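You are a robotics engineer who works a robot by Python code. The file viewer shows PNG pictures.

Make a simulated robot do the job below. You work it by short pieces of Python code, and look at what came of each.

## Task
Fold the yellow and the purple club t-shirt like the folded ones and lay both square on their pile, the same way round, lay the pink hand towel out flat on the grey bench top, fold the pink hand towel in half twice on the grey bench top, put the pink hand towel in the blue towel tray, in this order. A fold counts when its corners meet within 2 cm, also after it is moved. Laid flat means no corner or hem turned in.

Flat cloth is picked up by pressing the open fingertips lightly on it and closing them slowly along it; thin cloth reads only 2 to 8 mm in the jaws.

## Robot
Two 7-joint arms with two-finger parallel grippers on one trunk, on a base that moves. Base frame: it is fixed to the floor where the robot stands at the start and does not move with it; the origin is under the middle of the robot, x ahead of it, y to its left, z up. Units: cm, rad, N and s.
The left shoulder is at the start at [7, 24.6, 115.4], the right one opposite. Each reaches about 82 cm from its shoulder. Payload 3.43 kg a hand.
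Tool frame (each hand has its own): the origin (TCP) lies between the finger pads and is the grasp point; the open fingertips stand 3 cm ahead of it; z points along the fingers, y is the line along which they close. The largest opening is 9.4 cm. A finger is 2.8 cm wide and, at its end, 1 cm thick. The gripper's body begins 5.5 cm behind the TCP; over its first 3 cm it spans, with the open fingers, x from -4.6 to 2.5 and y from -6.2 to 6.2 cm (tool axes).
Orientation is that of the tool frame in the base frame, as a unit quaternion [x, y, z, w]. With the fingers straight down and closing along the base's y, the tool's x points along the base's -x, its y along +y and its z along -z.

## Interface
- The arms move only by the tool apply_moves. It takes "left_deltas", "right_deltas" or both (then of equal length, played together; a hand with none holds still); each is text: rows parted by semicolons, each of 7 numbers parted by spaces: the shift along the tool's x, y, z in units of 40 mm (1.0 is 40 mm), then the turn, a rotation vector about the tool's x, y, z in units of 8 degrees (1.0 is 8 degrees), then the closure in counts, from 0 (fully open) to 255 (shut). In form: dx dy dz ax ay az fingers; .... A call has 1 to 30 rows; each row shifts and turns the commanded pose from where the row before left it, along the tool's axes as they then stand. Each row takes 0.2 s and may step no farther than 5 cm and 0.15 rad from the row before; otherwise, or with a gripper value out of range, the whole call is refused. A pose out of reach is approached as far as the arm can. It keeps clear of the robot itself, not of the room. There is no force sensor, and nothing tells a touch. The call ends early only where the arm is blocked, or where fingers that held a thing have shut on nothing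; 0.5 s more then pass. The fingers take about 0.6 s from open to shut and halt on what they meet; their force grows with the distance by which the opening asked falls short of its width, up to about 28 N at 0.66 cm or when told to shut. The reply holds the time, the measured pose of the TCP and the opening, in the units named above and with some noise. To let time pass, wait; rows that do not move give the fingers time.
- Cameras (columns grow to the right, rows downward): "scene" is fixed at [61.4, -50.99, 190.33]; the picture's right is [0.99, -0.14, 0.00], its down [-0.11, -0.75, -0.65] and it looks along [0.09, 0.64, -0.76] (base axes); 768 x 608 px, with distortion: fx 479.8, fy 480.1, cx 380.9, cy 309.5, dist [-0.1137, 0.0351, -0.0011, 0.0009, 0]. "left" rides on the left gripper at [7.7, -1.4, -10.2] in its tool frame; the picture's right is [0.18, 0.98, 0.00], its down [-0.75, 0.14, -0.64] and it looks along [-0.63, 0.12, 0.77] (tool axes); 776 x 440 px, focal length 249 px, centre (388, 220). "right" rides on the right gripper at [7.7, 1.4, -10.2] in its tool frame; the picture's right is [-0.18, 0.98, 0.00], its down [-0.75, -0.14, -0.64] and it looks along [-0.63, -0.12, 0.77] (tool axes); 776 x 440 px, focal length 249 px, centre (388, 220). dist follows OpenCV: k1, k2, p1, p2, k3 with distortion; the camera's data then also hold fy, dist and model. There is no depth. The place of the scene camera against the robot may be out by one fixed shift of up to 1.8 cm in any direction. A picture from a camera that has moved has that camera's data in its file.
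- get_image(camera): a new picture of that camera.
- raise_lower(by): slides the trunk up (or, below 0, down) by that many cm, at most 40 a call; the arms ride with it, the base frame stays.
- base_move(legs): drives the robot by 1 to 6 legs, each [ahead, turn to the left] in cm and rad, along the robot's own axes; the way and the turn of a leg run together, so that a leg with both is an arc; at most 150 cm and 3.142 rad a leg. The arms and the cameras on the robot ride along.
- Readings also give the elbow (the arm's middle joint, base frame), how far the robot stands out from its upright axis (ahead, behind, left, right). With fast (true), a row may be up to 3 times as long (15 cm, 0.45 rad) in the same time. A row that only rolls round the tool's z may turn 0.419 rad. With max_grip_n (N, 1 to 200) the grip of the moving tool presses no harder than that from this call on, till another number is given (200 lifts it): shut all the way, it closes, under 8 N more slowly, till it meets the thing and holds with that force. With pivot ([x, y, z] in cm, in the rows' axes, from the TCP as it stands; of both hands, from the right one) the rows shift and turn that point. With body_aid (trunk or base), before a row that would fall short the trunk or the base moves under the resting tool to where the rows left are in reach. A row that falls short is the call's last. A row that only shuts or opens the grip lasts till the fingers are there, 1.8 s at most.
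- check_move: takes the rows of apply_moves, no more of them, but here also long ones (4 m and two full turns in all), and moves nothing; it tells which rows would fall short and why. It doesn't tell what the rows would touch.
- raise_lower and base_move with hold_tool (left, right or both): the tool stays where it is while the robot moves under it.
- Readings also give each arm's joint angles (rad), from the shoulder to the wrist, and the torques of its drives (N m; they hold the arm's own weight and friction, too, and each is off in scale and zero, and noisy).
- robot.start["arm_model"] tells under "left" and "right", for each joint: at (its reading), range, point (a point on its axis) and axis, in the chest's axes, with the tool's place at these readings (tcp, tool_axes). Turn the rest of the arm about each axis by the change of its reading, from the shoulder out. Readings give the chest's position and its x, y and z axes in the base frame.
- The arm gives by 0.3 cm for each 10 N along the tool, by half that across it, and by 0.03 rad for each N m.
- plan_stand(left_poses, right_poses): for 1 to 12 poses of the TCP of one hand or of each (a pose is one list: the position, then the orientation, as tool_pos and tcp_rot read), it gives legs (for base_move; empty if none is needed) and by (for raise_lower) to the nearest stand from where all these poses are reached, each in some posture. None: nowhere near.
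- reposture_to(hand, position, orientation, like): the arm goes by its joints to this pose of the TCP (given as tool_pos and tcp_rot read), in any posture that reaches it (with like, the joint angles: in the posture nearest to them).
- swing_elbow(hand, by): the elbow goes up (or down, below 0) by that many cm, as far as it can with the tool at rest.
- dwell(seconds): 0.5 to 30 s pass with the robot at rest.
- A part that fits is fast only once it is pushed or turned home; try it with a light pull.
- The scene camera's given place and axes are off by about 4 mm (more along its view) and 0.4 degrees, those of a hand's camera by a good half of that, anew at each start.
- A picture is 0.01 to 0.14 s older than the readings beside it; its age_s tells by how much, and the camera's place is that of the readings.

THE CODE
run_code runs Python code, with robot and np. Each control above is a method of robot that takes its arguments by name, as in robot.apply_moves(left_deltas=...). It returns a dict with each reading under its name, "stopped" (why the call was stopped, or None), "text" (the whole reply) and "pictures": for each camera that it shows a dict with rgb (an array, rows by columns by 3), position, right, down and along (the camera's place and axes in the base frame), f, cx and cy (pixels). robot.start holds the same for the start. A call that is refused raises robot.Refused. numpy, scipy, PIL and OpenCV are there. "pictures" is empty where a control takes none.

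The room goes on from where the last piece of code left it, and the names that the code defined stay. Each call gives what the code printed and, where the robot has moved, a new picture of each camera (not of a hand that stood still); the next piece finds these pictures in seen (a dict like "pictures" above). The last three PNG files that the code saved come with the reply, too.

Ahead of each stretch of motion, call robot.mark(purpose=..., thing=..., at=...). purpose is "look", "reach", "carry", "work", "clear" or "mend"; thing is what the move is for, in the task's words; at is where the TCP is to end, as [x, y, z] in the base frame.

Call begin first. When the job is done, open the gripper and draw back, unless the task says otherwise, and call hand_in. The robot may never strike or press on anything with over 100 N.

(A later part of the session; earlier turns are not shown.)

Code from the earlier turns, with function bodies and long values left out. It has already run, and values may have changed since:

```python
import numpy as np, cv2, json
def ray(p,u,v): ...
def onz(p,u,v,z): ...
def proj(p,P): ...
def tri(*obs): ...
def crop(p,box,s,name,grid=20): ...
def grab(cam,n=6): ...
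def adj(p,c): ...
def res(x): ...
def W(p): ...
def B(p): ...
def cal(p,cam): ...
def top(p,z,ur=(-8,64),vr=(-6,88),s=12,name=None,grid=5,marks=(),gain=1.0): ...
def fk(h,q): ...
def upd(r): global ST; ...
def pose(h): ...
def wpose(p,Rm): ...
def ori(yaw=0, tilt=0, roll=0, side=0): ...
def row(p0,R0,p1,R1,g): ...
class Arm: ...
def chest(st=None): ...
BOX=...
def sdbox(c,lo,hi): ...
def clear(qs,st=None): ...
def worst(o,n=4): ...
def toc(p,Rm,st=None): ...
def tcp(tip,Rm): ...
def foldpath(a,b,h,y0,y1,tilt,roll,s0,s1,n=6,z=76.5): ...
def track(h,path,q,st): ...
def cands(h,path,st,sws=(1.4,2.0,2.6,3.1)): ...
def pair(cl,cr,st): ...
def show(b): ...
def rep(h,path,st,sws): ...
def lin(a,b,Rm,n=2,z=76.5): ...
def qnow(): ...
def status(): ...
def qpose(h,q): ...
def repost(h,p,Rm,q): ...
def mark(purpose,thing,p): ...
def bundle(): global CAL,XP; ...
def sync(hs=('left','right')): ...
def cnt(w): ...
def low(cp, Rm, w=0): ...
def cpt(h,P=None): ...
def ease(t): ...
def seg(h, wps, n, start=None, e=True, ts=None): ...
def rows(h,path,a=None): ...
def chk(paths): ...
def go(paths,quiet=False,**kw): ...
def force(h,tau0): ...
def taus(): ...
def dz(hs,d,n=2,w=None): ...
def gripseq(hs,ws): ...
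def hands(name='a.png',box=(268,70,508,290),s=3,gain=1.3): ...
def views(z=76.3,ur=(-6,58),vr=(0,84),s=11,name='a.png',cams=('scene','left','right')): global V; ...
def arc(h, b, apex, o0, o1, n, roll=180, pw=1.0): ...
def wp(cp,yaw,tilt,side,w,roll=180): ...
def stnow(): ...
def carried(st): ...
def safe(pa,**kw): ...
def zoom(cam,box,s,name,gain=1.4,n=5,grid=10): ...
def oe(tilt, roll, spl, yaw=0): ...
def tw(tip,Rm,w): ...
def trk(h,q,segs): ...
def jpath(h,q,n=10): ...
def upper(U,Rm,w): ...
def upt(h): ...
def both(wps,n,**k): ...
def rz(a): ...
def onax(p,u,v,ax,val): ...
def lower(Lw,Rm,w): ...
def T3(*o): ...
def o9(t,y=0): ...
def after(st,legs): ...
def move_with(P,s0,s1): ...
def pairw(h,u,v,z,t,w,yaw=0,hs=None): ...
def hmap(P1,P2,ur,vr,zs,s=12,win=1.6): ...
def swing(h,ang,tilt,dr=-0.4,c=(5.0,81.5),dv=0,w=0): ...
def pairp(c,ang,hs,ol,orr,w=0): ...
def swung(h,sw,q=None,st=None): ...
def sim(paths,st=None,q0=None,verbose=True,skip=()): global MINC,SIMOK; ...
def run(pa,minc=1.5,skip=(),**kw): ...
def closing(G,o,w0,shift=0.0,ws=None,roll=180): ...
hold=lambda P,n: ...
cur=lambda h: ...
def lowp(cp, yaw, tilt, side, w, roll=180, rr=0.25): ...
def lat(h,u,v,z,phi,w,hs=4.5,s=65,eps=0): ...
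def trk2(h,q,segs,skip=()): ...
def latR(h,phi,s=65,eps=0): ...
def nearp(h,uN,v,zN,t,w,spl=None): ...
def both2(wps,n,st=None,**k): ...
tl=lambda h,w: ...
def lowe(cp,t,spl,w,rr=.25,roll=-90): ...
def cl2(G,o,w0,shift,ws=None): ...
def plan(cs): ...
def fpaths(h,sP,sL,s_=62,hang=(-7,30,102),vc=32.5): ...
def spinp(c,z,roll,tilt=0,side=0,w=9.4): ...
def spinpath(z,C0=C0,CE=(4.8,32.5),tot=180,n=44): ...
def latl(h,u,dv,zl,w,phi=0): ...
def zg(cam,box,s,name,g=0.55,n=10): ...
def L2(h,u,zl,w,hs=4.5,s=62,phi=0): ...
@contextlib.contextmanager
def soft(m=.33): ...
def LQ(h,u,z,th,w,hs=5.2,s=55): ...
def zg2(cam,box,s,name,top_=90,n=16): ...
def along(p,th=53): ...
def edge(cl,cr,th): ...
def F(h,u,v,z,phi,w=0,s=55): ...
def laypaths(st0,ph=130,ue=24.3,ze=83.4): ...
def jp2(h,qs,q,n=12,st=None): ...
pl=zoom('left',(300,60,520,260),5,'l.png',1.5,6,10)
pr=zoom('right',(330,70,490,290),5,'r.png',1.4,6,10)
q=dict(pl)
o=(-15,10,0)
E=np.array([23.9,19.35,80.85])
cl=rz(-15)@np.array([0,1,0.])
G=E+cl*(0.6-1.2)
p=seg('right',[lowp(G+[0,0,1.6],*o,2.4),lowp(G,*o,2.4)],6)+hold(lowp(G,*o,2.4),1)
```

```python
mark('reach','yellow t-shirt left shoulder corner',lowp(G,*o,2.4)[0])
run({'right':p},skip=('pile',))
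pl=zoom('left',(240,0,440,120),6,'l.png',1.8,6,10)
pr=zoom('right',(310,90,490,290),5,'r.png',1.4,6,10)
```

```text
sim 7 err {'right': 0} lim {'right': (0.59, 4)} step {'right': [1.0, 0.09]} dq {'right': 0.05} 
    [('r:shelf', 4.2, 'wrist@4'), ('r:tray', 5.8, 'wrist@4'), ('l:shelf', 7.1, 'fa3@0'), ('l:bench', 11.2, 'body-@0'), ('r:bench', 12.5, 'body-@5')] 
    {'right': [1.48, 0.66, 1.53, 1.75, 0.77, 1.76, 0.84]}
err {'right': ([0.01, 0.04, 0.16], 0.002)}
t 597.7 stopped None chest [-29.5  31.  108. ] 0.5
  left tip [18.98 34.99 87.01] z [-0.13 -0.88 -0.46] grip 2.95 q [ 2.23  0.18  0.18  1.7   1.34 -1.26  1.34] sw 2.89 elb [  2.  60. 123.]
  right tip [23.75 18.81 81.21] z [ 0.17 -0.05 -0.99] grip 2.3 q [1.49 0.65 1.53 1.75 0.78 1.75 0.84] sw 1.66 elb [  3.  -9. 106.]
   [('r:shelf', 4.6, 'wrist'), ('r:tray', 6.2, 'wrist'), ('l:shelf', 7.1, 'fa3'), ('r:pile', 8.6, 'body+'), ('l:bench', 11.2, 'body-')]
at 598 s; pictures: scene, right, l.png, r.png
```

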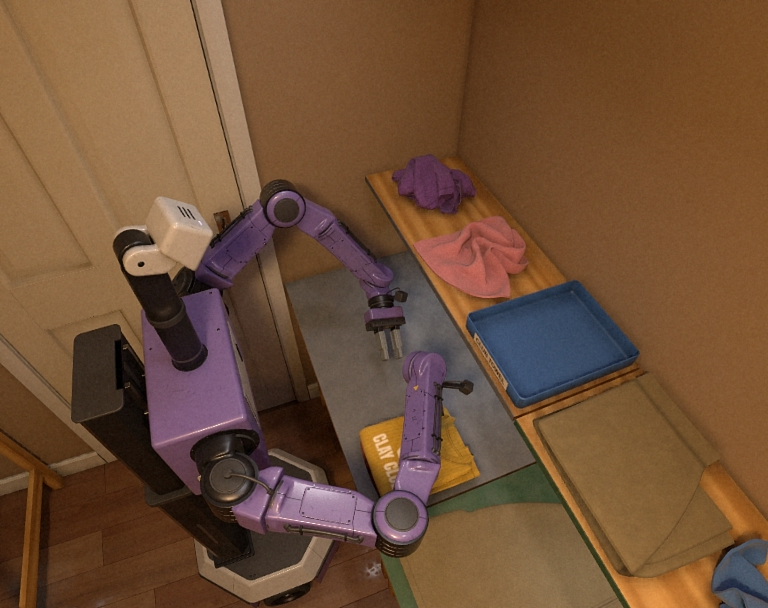

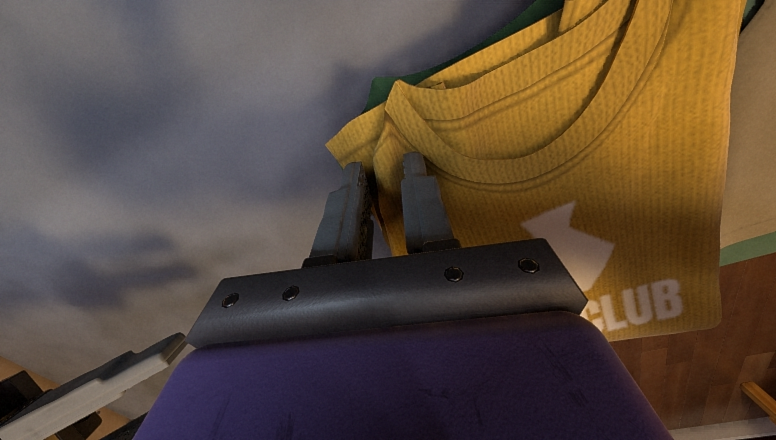

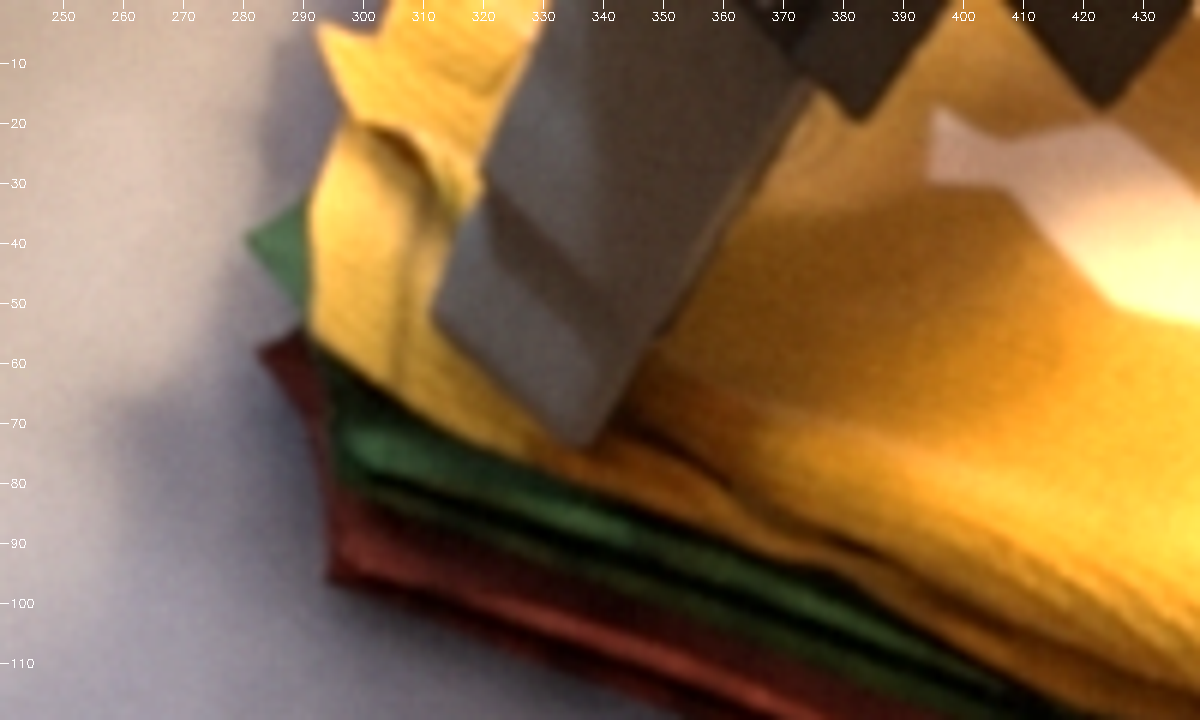

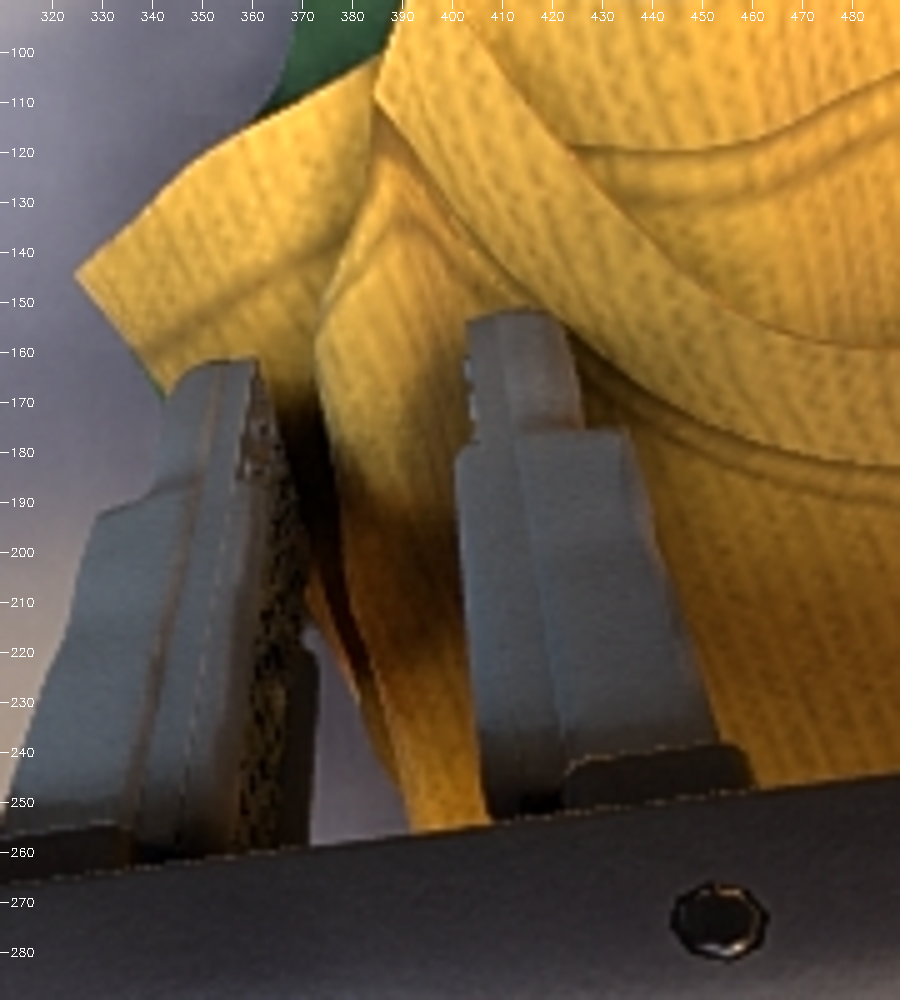

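```python
pc=cl2(G,o,2.4,0.3); G1=G+cl*0.3
pc+=[lowp(G1+[0,0,0.4],*o,0.5)[:2]+(0,),lowp(G1+[0,0.2,0.9],*o,0.5)[:2]+(0,)]
run({'right':pc},skip=('pile',))
pl=zoom('left',(240,0,440,120),6,'l.png',1.8,6,10)
pr=zoom('right',(310,70,490,270),5,'r.png',1.4,6,10)
```

```text
sim 6 err {'right': 0} lim {'right': (0.77, 4)} step {'right': [0.5, 0]} dq {'right': 0.01} 
    [('r:shelf', 4.2, 'wrist@5'), ('r:tray', 5.7, 'wrist@5'), ('l:shelf', 7.1, 'fa3@0'), ('l:bench', 11.2, 'body-@0'), ('r:bench', 12.5, 'body+@0')] 
    {'right': [1.5, 0.64, 1.53, 1.74, 0.78, 1.77, 0.84]}
err {'right': ([0.02, 0.04, 0.0], 0.008)}
t 600.1 stopped None chest [-29.4  31.  108. ] 0.5
  left tip [19. 35. 87.] z [-0.13 -0.88 -0.46] grip 2.95 q [ 2.23  0.18  0.18  1.7   1.34 -1.26  1.34] sw 2.89 elb [  2.  60. 123.]
  right tip [23.83 19.32 81.95] z [ 0.16 -0.04 -0.99] grip 0.36 q [1.5  0.65 1.53 1.74 0.79 1.76 0.85] sw 1.66 elb [  3.  -8. 106.]
   [('r:shelf', 4.1, 'wrist'), ('r:tray', 5.7, 'wrist'), ('l:shelf', 7.1, 'fa3'), ('r:pile', 9.4, 'body+'), ('l:bench', 11.2, 'body-')]
at 600 s; pictures: scene, right, l.png, r.png
```

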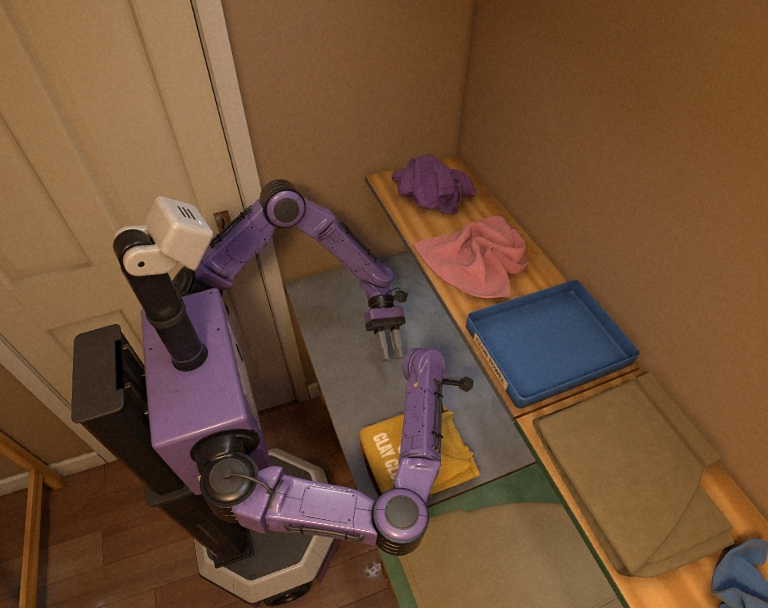

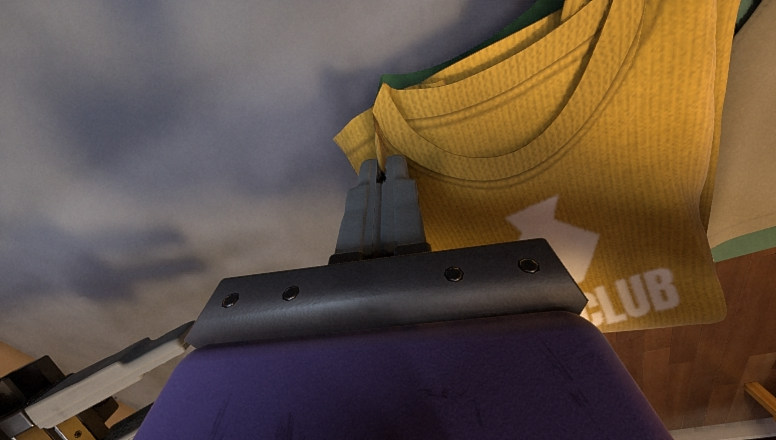

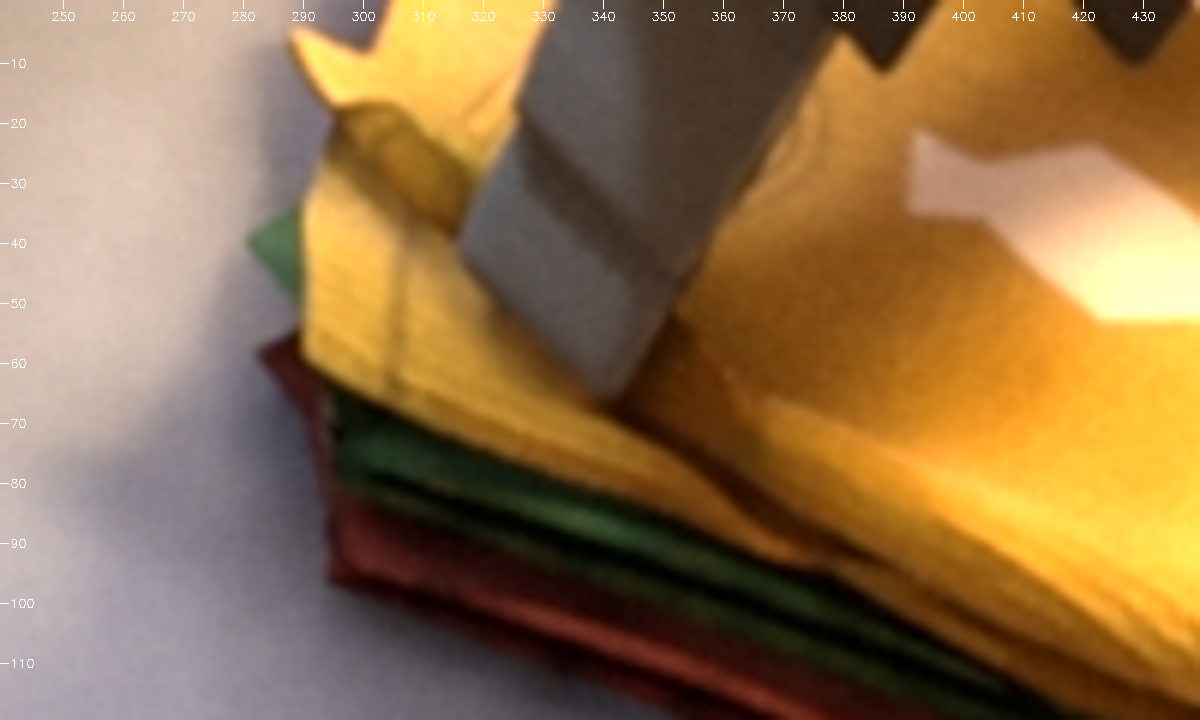

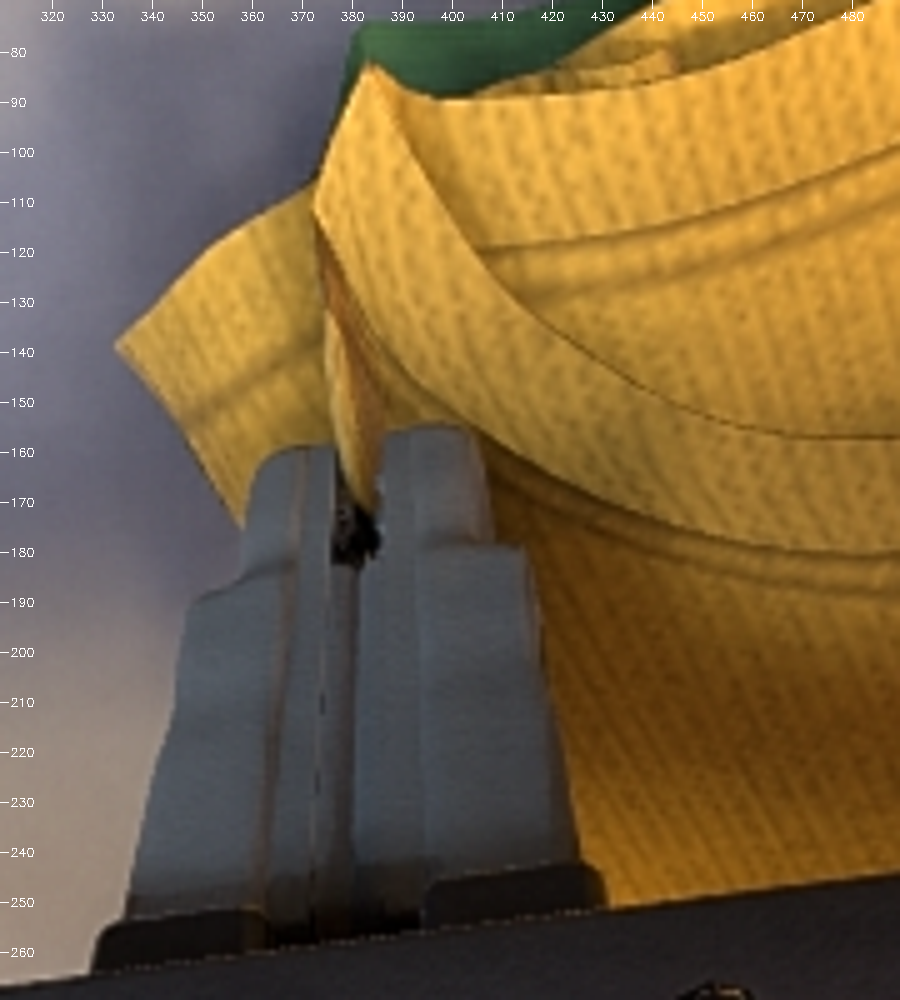

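```python
ps=cal(grab('scene',6),'scene')
top(ps,81.3,(10,34),(-4,26),36,'t.png',gain=1.4);
top(pr,81.3,(10,34),(-4,26),36,'r.png',gain=1.4);
```

```text
at 600 s; pictures: t.png, r.png
```

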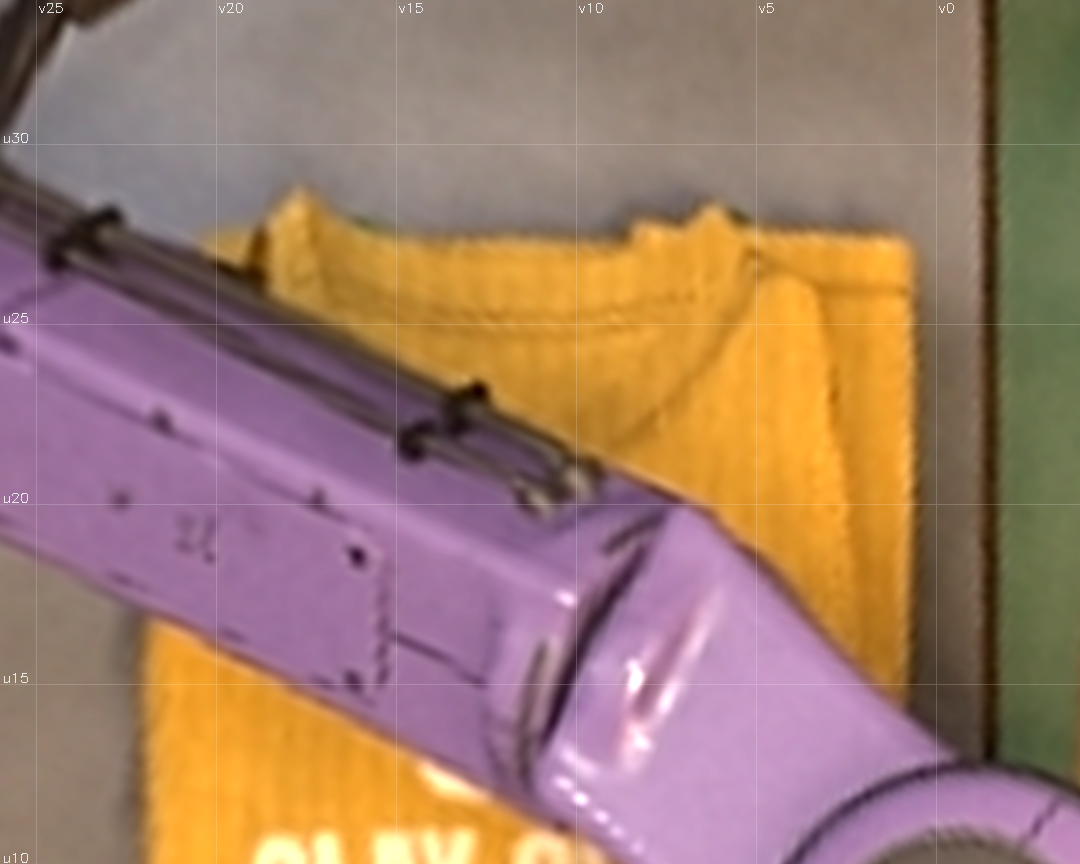

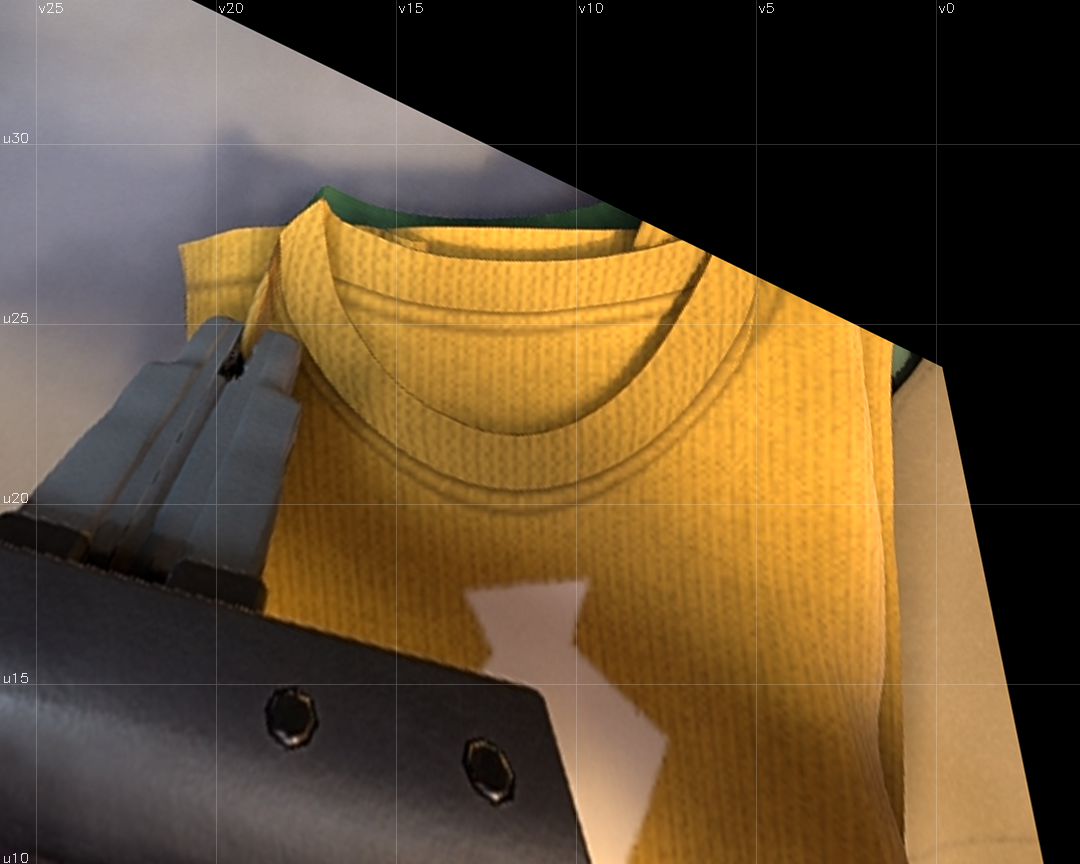

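```python
mark('work','yellow t-shirt shoulder fold',(24.4,22.6,86.5))
o2=(-6,12,0)
cw=lambda p,o,g=0,w=.5:lowp(np.array(p,float),*o,w)[:2]+(g,)
run({'right':seg('right',[cw((24.1,20.8,83.2),(-11,11,0)),cw((24.3,22.6,83.4),o2)],8)},skip=('pile',),quiet=True)
ps=cal(grab('scene',6),'scene'); pr=cal(grab('right',5),'right')
top(ps,81.3,(10,34),(-4,26),36,'t.png',gain=1.4);
top(pr,81.3,(10,34),(-4,26),36,'r.png',gain=1.4);
pl=zoom('left',(220,0,440,120),5,'l.png',1.8,6,10)
```

```text
sim 8 err {'right': 0} lim {'right': (0.77, 4)} step {'right': [0.6, 0.029]} dq {'right': 0.02} 
    [('r:shelf', 3.9, 'wrist@3'), ('r:tray', 5.3, 'wrist@3'), ('l:shelf', 7.1, 'fa3@0'), ('arms', 10.2, 'f-/body-@7'), ('l:bench', 11.2, 'body-@0')] 
    {'right': [1.54, 0.57, 1.53, 1.72, 0.79, 1.75, 0.75]}
at 603 s; pictures: scene, right, t.png, r.png, l.png
```

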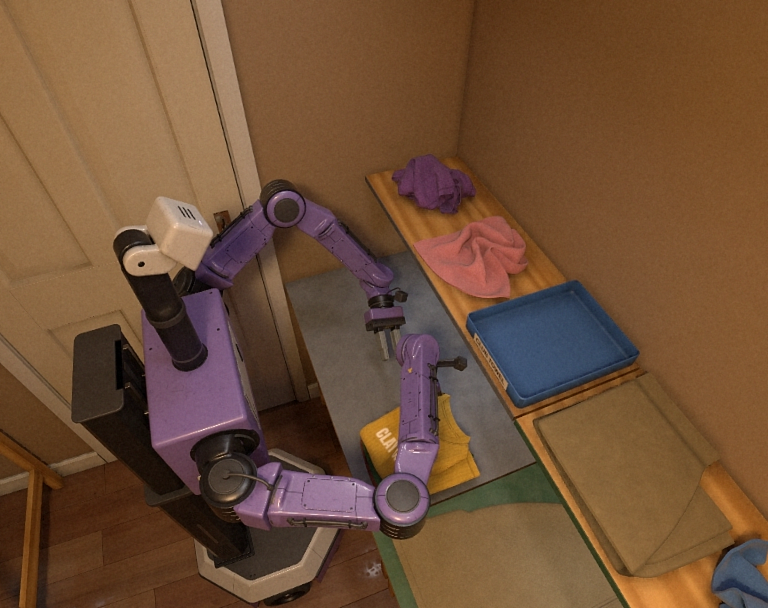

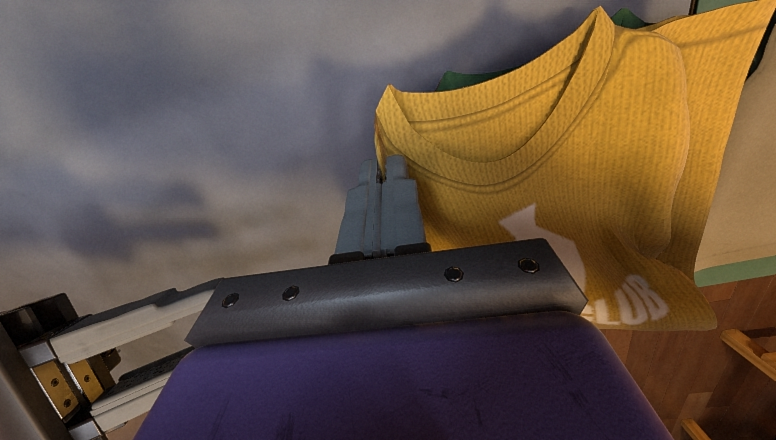

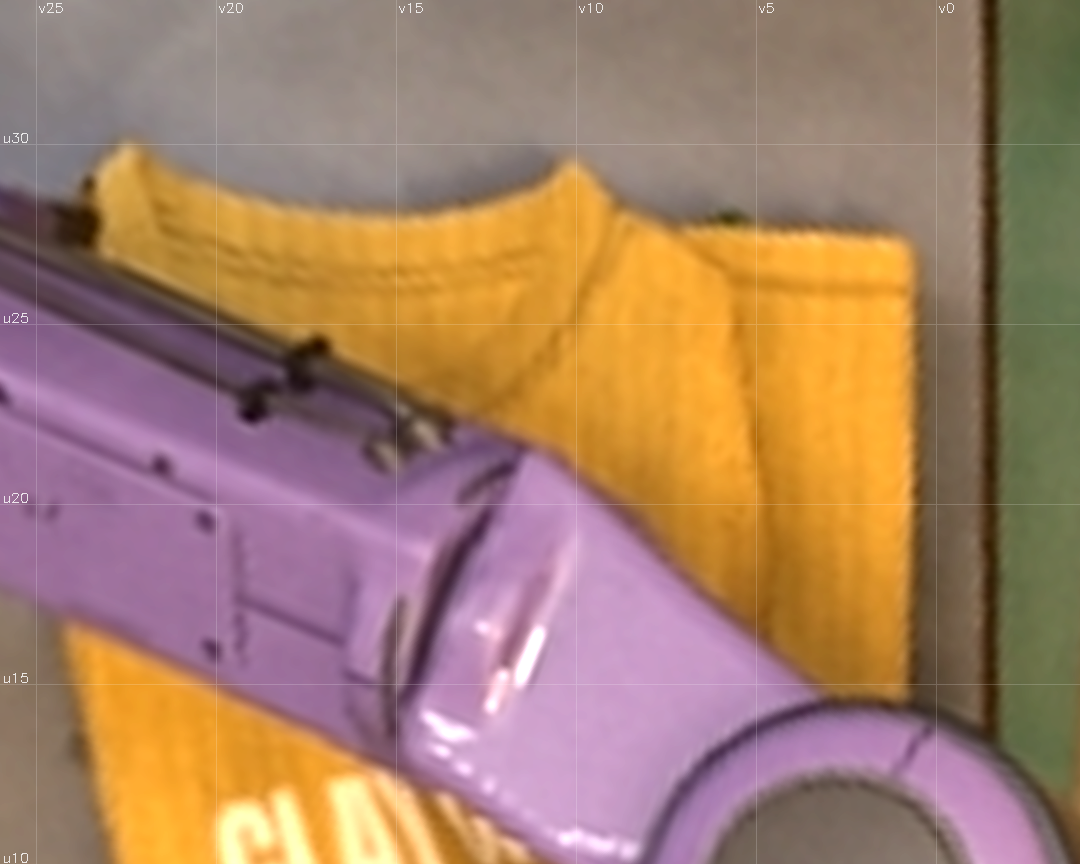

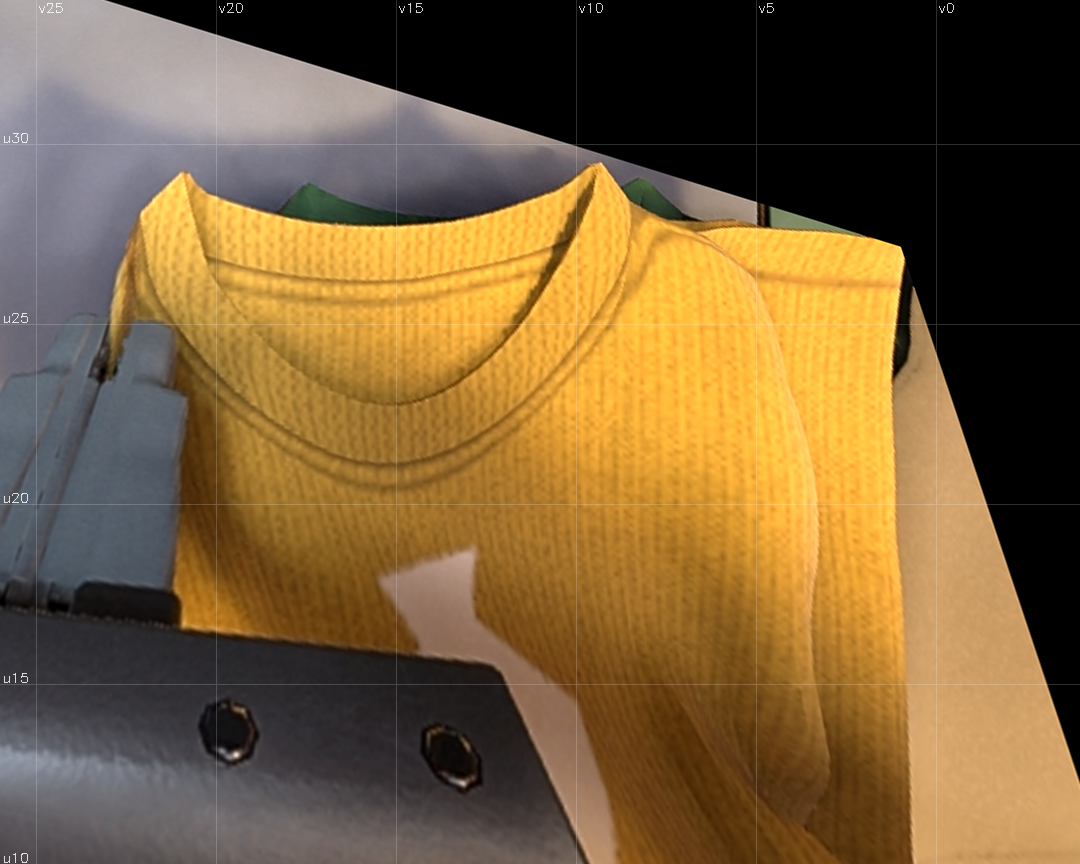

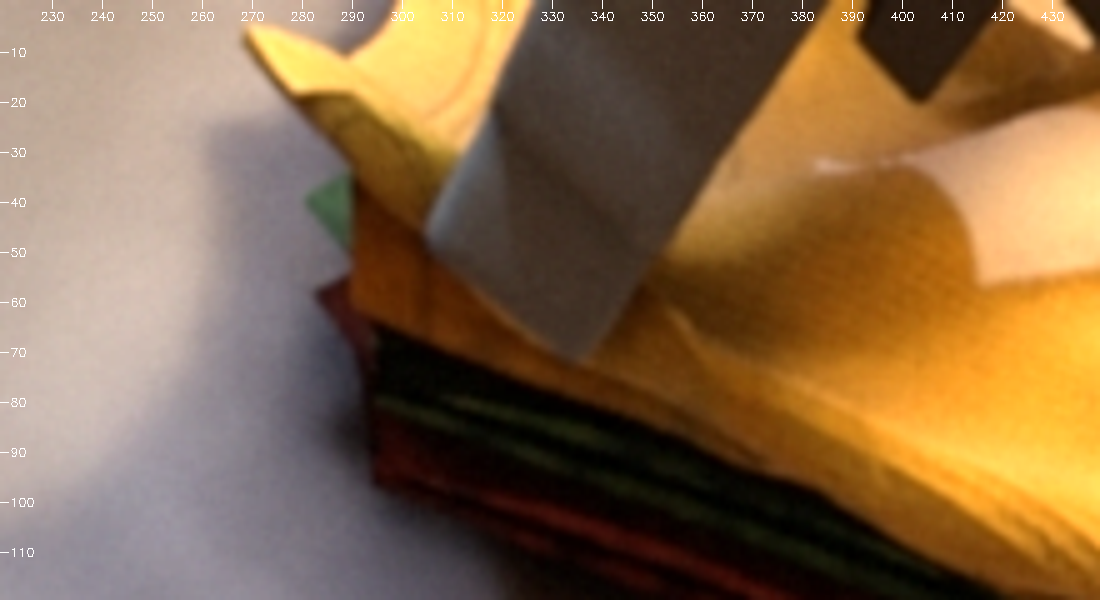

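```python
o3=(12,10,0)
p=seg('right',[cw((24.3,22.4,81.9),o2)],3)+[cw((24.3,22.4,81.9),o2,1.4,.5),cw((24.3,22.4,82.0),o2,2.4,.5),cw((24.3,22.4,82.3),o2,2.4,.5)]
p+=seg('right',[lowp((24.2,21.5,85),-5,14,0,2.4),lowp((24,13,86),4,14,0,2.4),lowp((24,5.4,84),*o3,2.4)],14,start=p[-1])
mark('reach','yellow t-shirt right shoulder corner',p[-1][0])
run({'right':p},skip=('pile',))
ps=cal(grab('scene',6),'scene'); pr=cal(grab('right',5),'right')
top(ps,81.5,(2,34),(-4,26),30,'t.png',gain=1.4);
top(pr,81.5,(2,34),(-4,26),30,'r.png',gain=1.4);
```

```text
sim 20 err {'right': 0.01} lim {'right': (0.62, 4)} step {'right': [2.1, 0.034]} dq {'right': 0.07} 
    [('r:shelf', 3.4, 'wrist@19'), ('r:tray', 4.7, 'wrist@19'), ('l:shelf', 7.1, 'fa3@0'), ('arms', 9.9, 'f-/body-@2'), ('l:bench', 11.2, 'body-@0')] 
    {'right': [1.58, 1.06, 1.5, 1.84, 0.97, 1.63, 0.11]}
err {'right': ([0.01, 0.02, 0.06], 0.006)}
t 607.7 stopped None chest [-29.4  31.  108. ] 0.5
  left tip [19.01 34.97 87.  ] z [-0.13 -0.88 -0.46] grip 2.95 q [ 2.23  0.18  0.18  1.7   1.34 -1.26  1.34] sw 2.89 elb [  2.  60. 123.]
  right tip [24.02  5.43 84.27] z [ 0.17  0.04 -0.98] grip 2.37 q [1.58 1.06 1.5  1.84 0.97 1.63 0.12] sw 1.59 elb [ -5. -17. 108.]
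   [('r:shelf', 3.4, 'wrist'), ('r:tray', 4.7, 'wrist'), ('l:shelf', 7.1, 'fa3'), ('l:bench', 11.2, 'body-'), ('r:pile', 11.6, 'body+')]
at 608 s; pictures: scene, right, t.png, r.png
```

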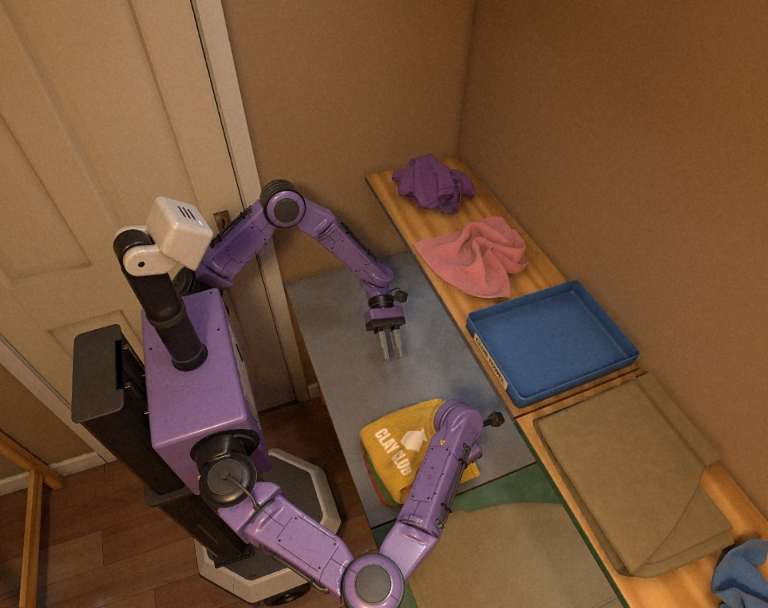

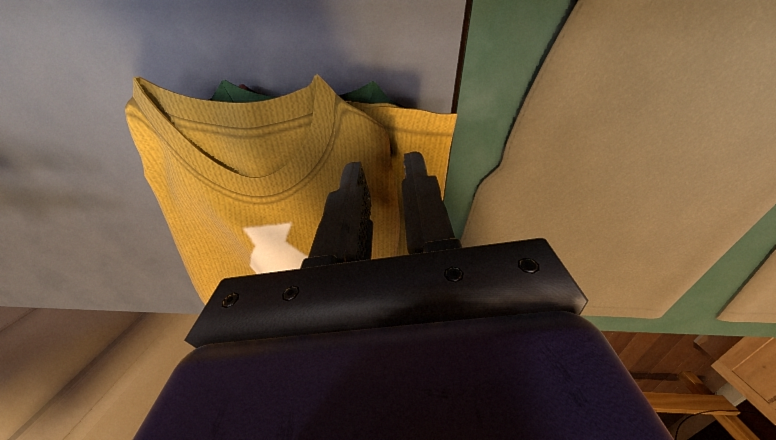

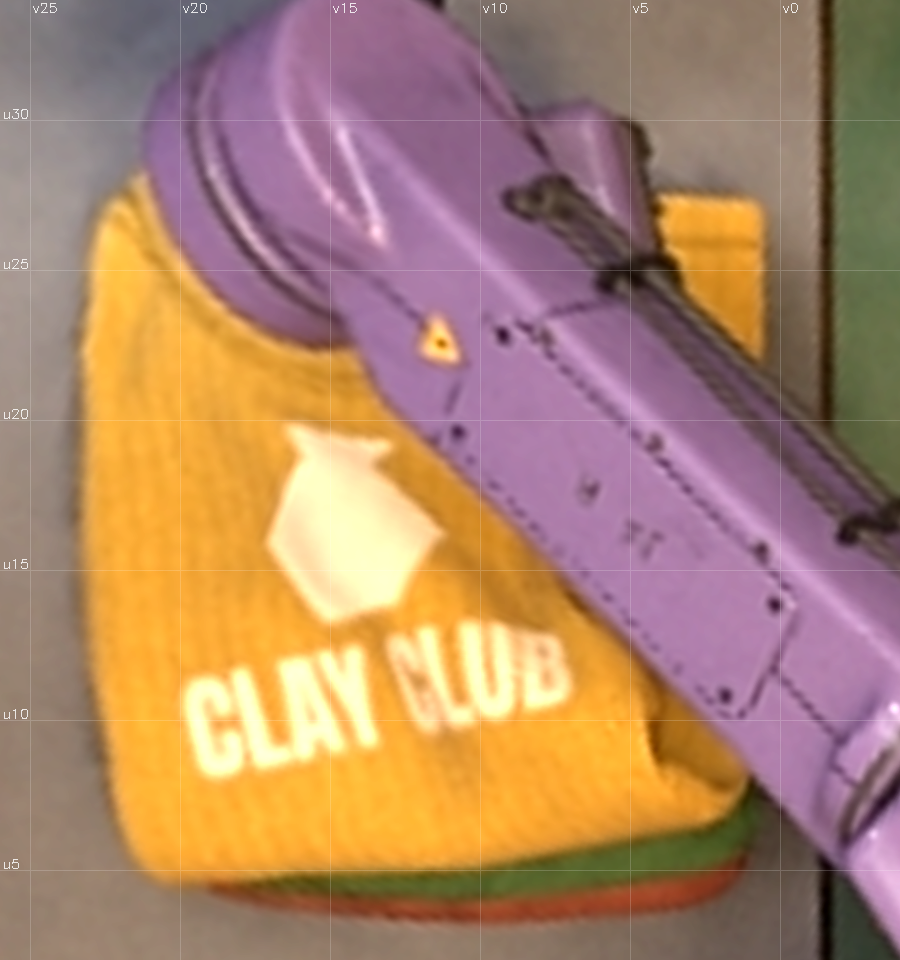

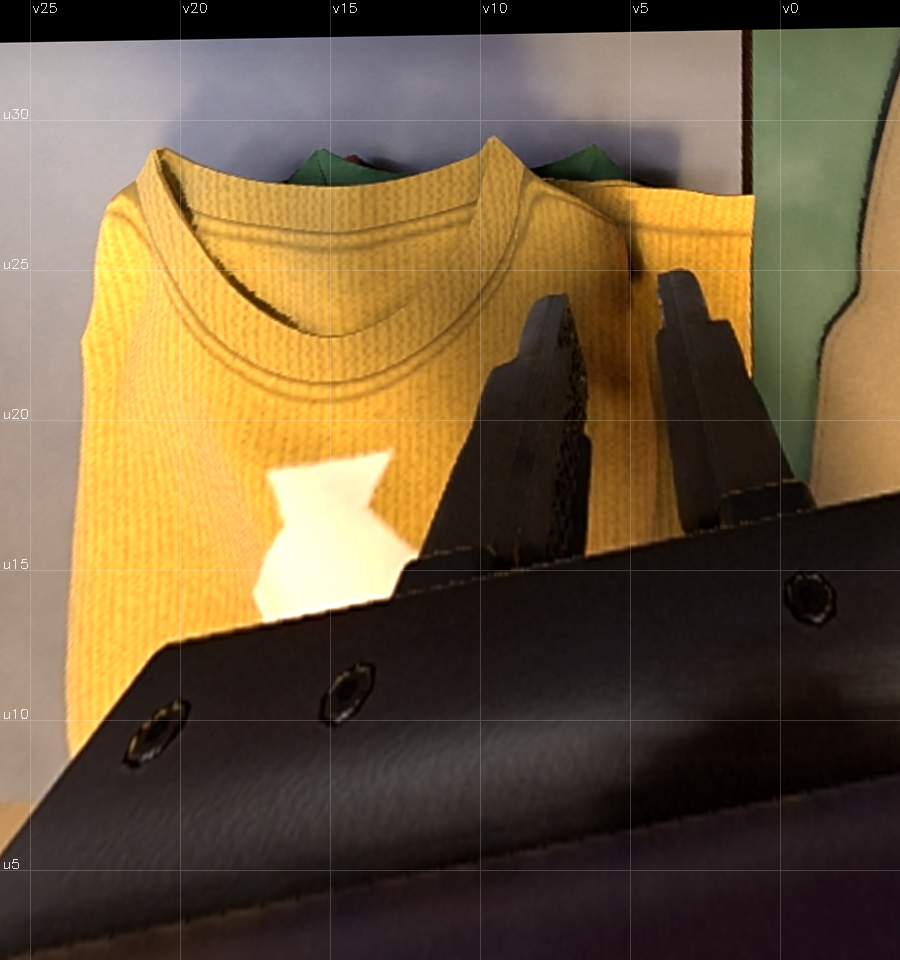

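```python
cl=rz(12)@np.array([0,1,0.]); G=np.array([24.1,4.85,80.85])+cl*0.5
p=seg('right',[lowp(G,*o3,2.4)],5)+hold(lowp(G,*o3,2.4),1)+cl2(G,o3,2.4,-0.3); G1=G-cl*.3
p+=[cw(G1+[0,0,.4],o3),cw(G1+[0,-.2,.9],o3)]
run({'right':p},skip=('pile',))
pr=zoom('right',(290,50,510,270),4,'r.png',1.6,6,10)
```

```text
sim 12 err {'right': 0.01} lim {'right': (0.67, 4)} step {'right': [0.8, 0]} dq {'right': 0.02} 
    [('r:shelf', 3.5, 'wrist@0'), ('r:tray', 4.9, 'wrist@0'), ('l:shelf', 7.1, 'fa3@0'), ('l:bench', 11.2, 'body-@0'), ('r:bench', 12.5, 'body+@4')] 
    {'right': [1.54, 1.06, 1.49, 1.83, 0.96, 1.58, 0.13]}
err {'right': ([0.02, -0.02, -0.01], 0.008)}
t 615.4 stopped None chest [-29.4  31.  108. ] 0.5
  left tip [19.   34.98 87.01] z [-0.13 -0.88 -0.46] grip 2.95 q [ 2.23  0.18  0.18  1.7   1.34 -1.26  1.34] sw 2.89 elb [  2.  60. 123.]
  right tip [24.07  4.84 81.95] z [ 0.17  0.04 -0.98] grip 0.24 q [1.54 1.06 1.48 1.83 0.97 1.57 0.13] sw 1.6 elb [ -5. -17. 107.]
   [('r:shelf', 4.1, 'wrist'), ('r:tray', 5.6, 'wrist'), ('l:shelf', 7.1, 'fa3'), ('r:pile', 9.3, 'body+'), ('l:bench', 11.2, 'body-')]
at 616 s; pictures: scene, right, r.png
```

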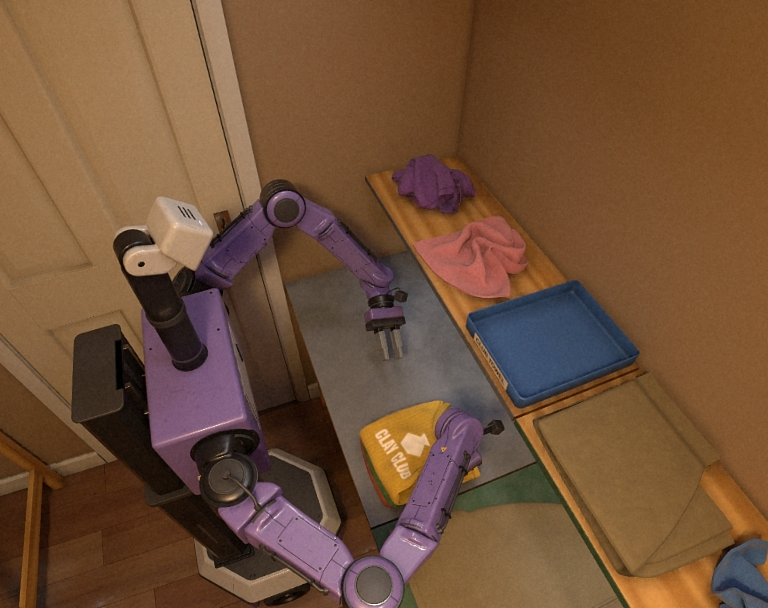

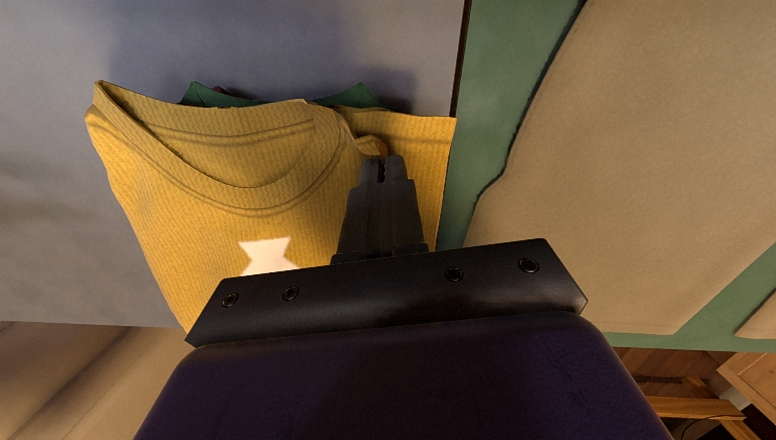

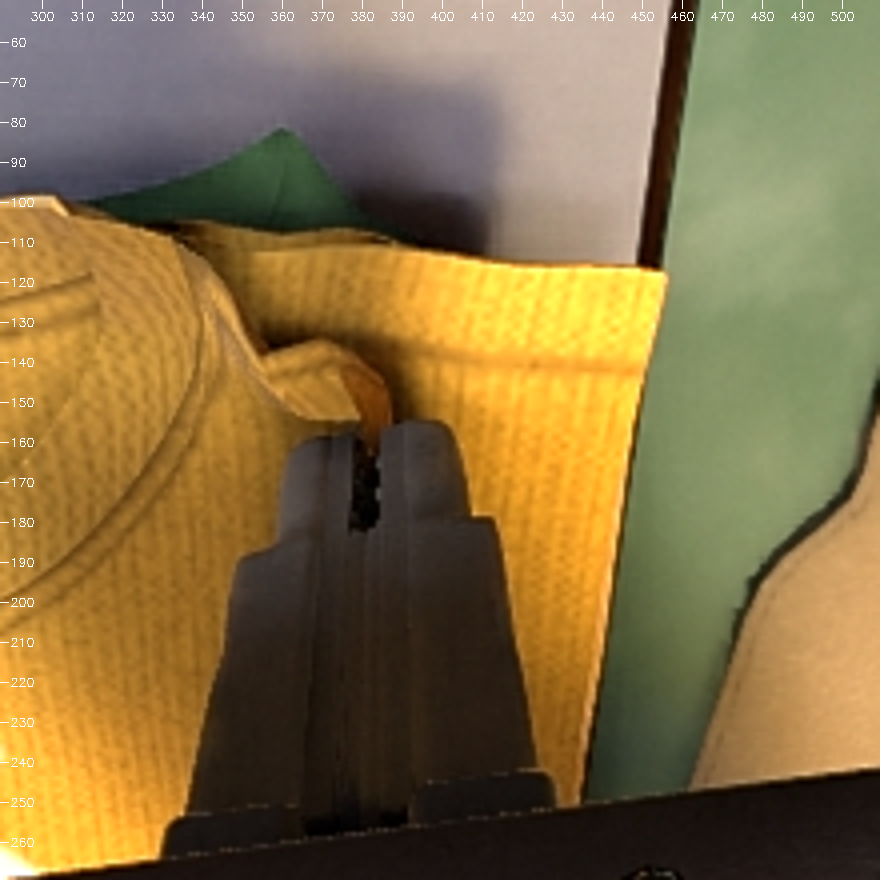

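```python
ps=cal(grab('scene',6),'scene')
top(ps,81.5,(2,34),(-4,26),30,'t.png',gain=1.4);
top(pr,81.5,(14,32),(-2,25),42,'r.png',gain=1.5);
pl=zoom('left',(260,0,460,100),6,'l.png',1.5,6,10)
```

```text
at 616 s; pictures: t.png, r.png, l.png
```

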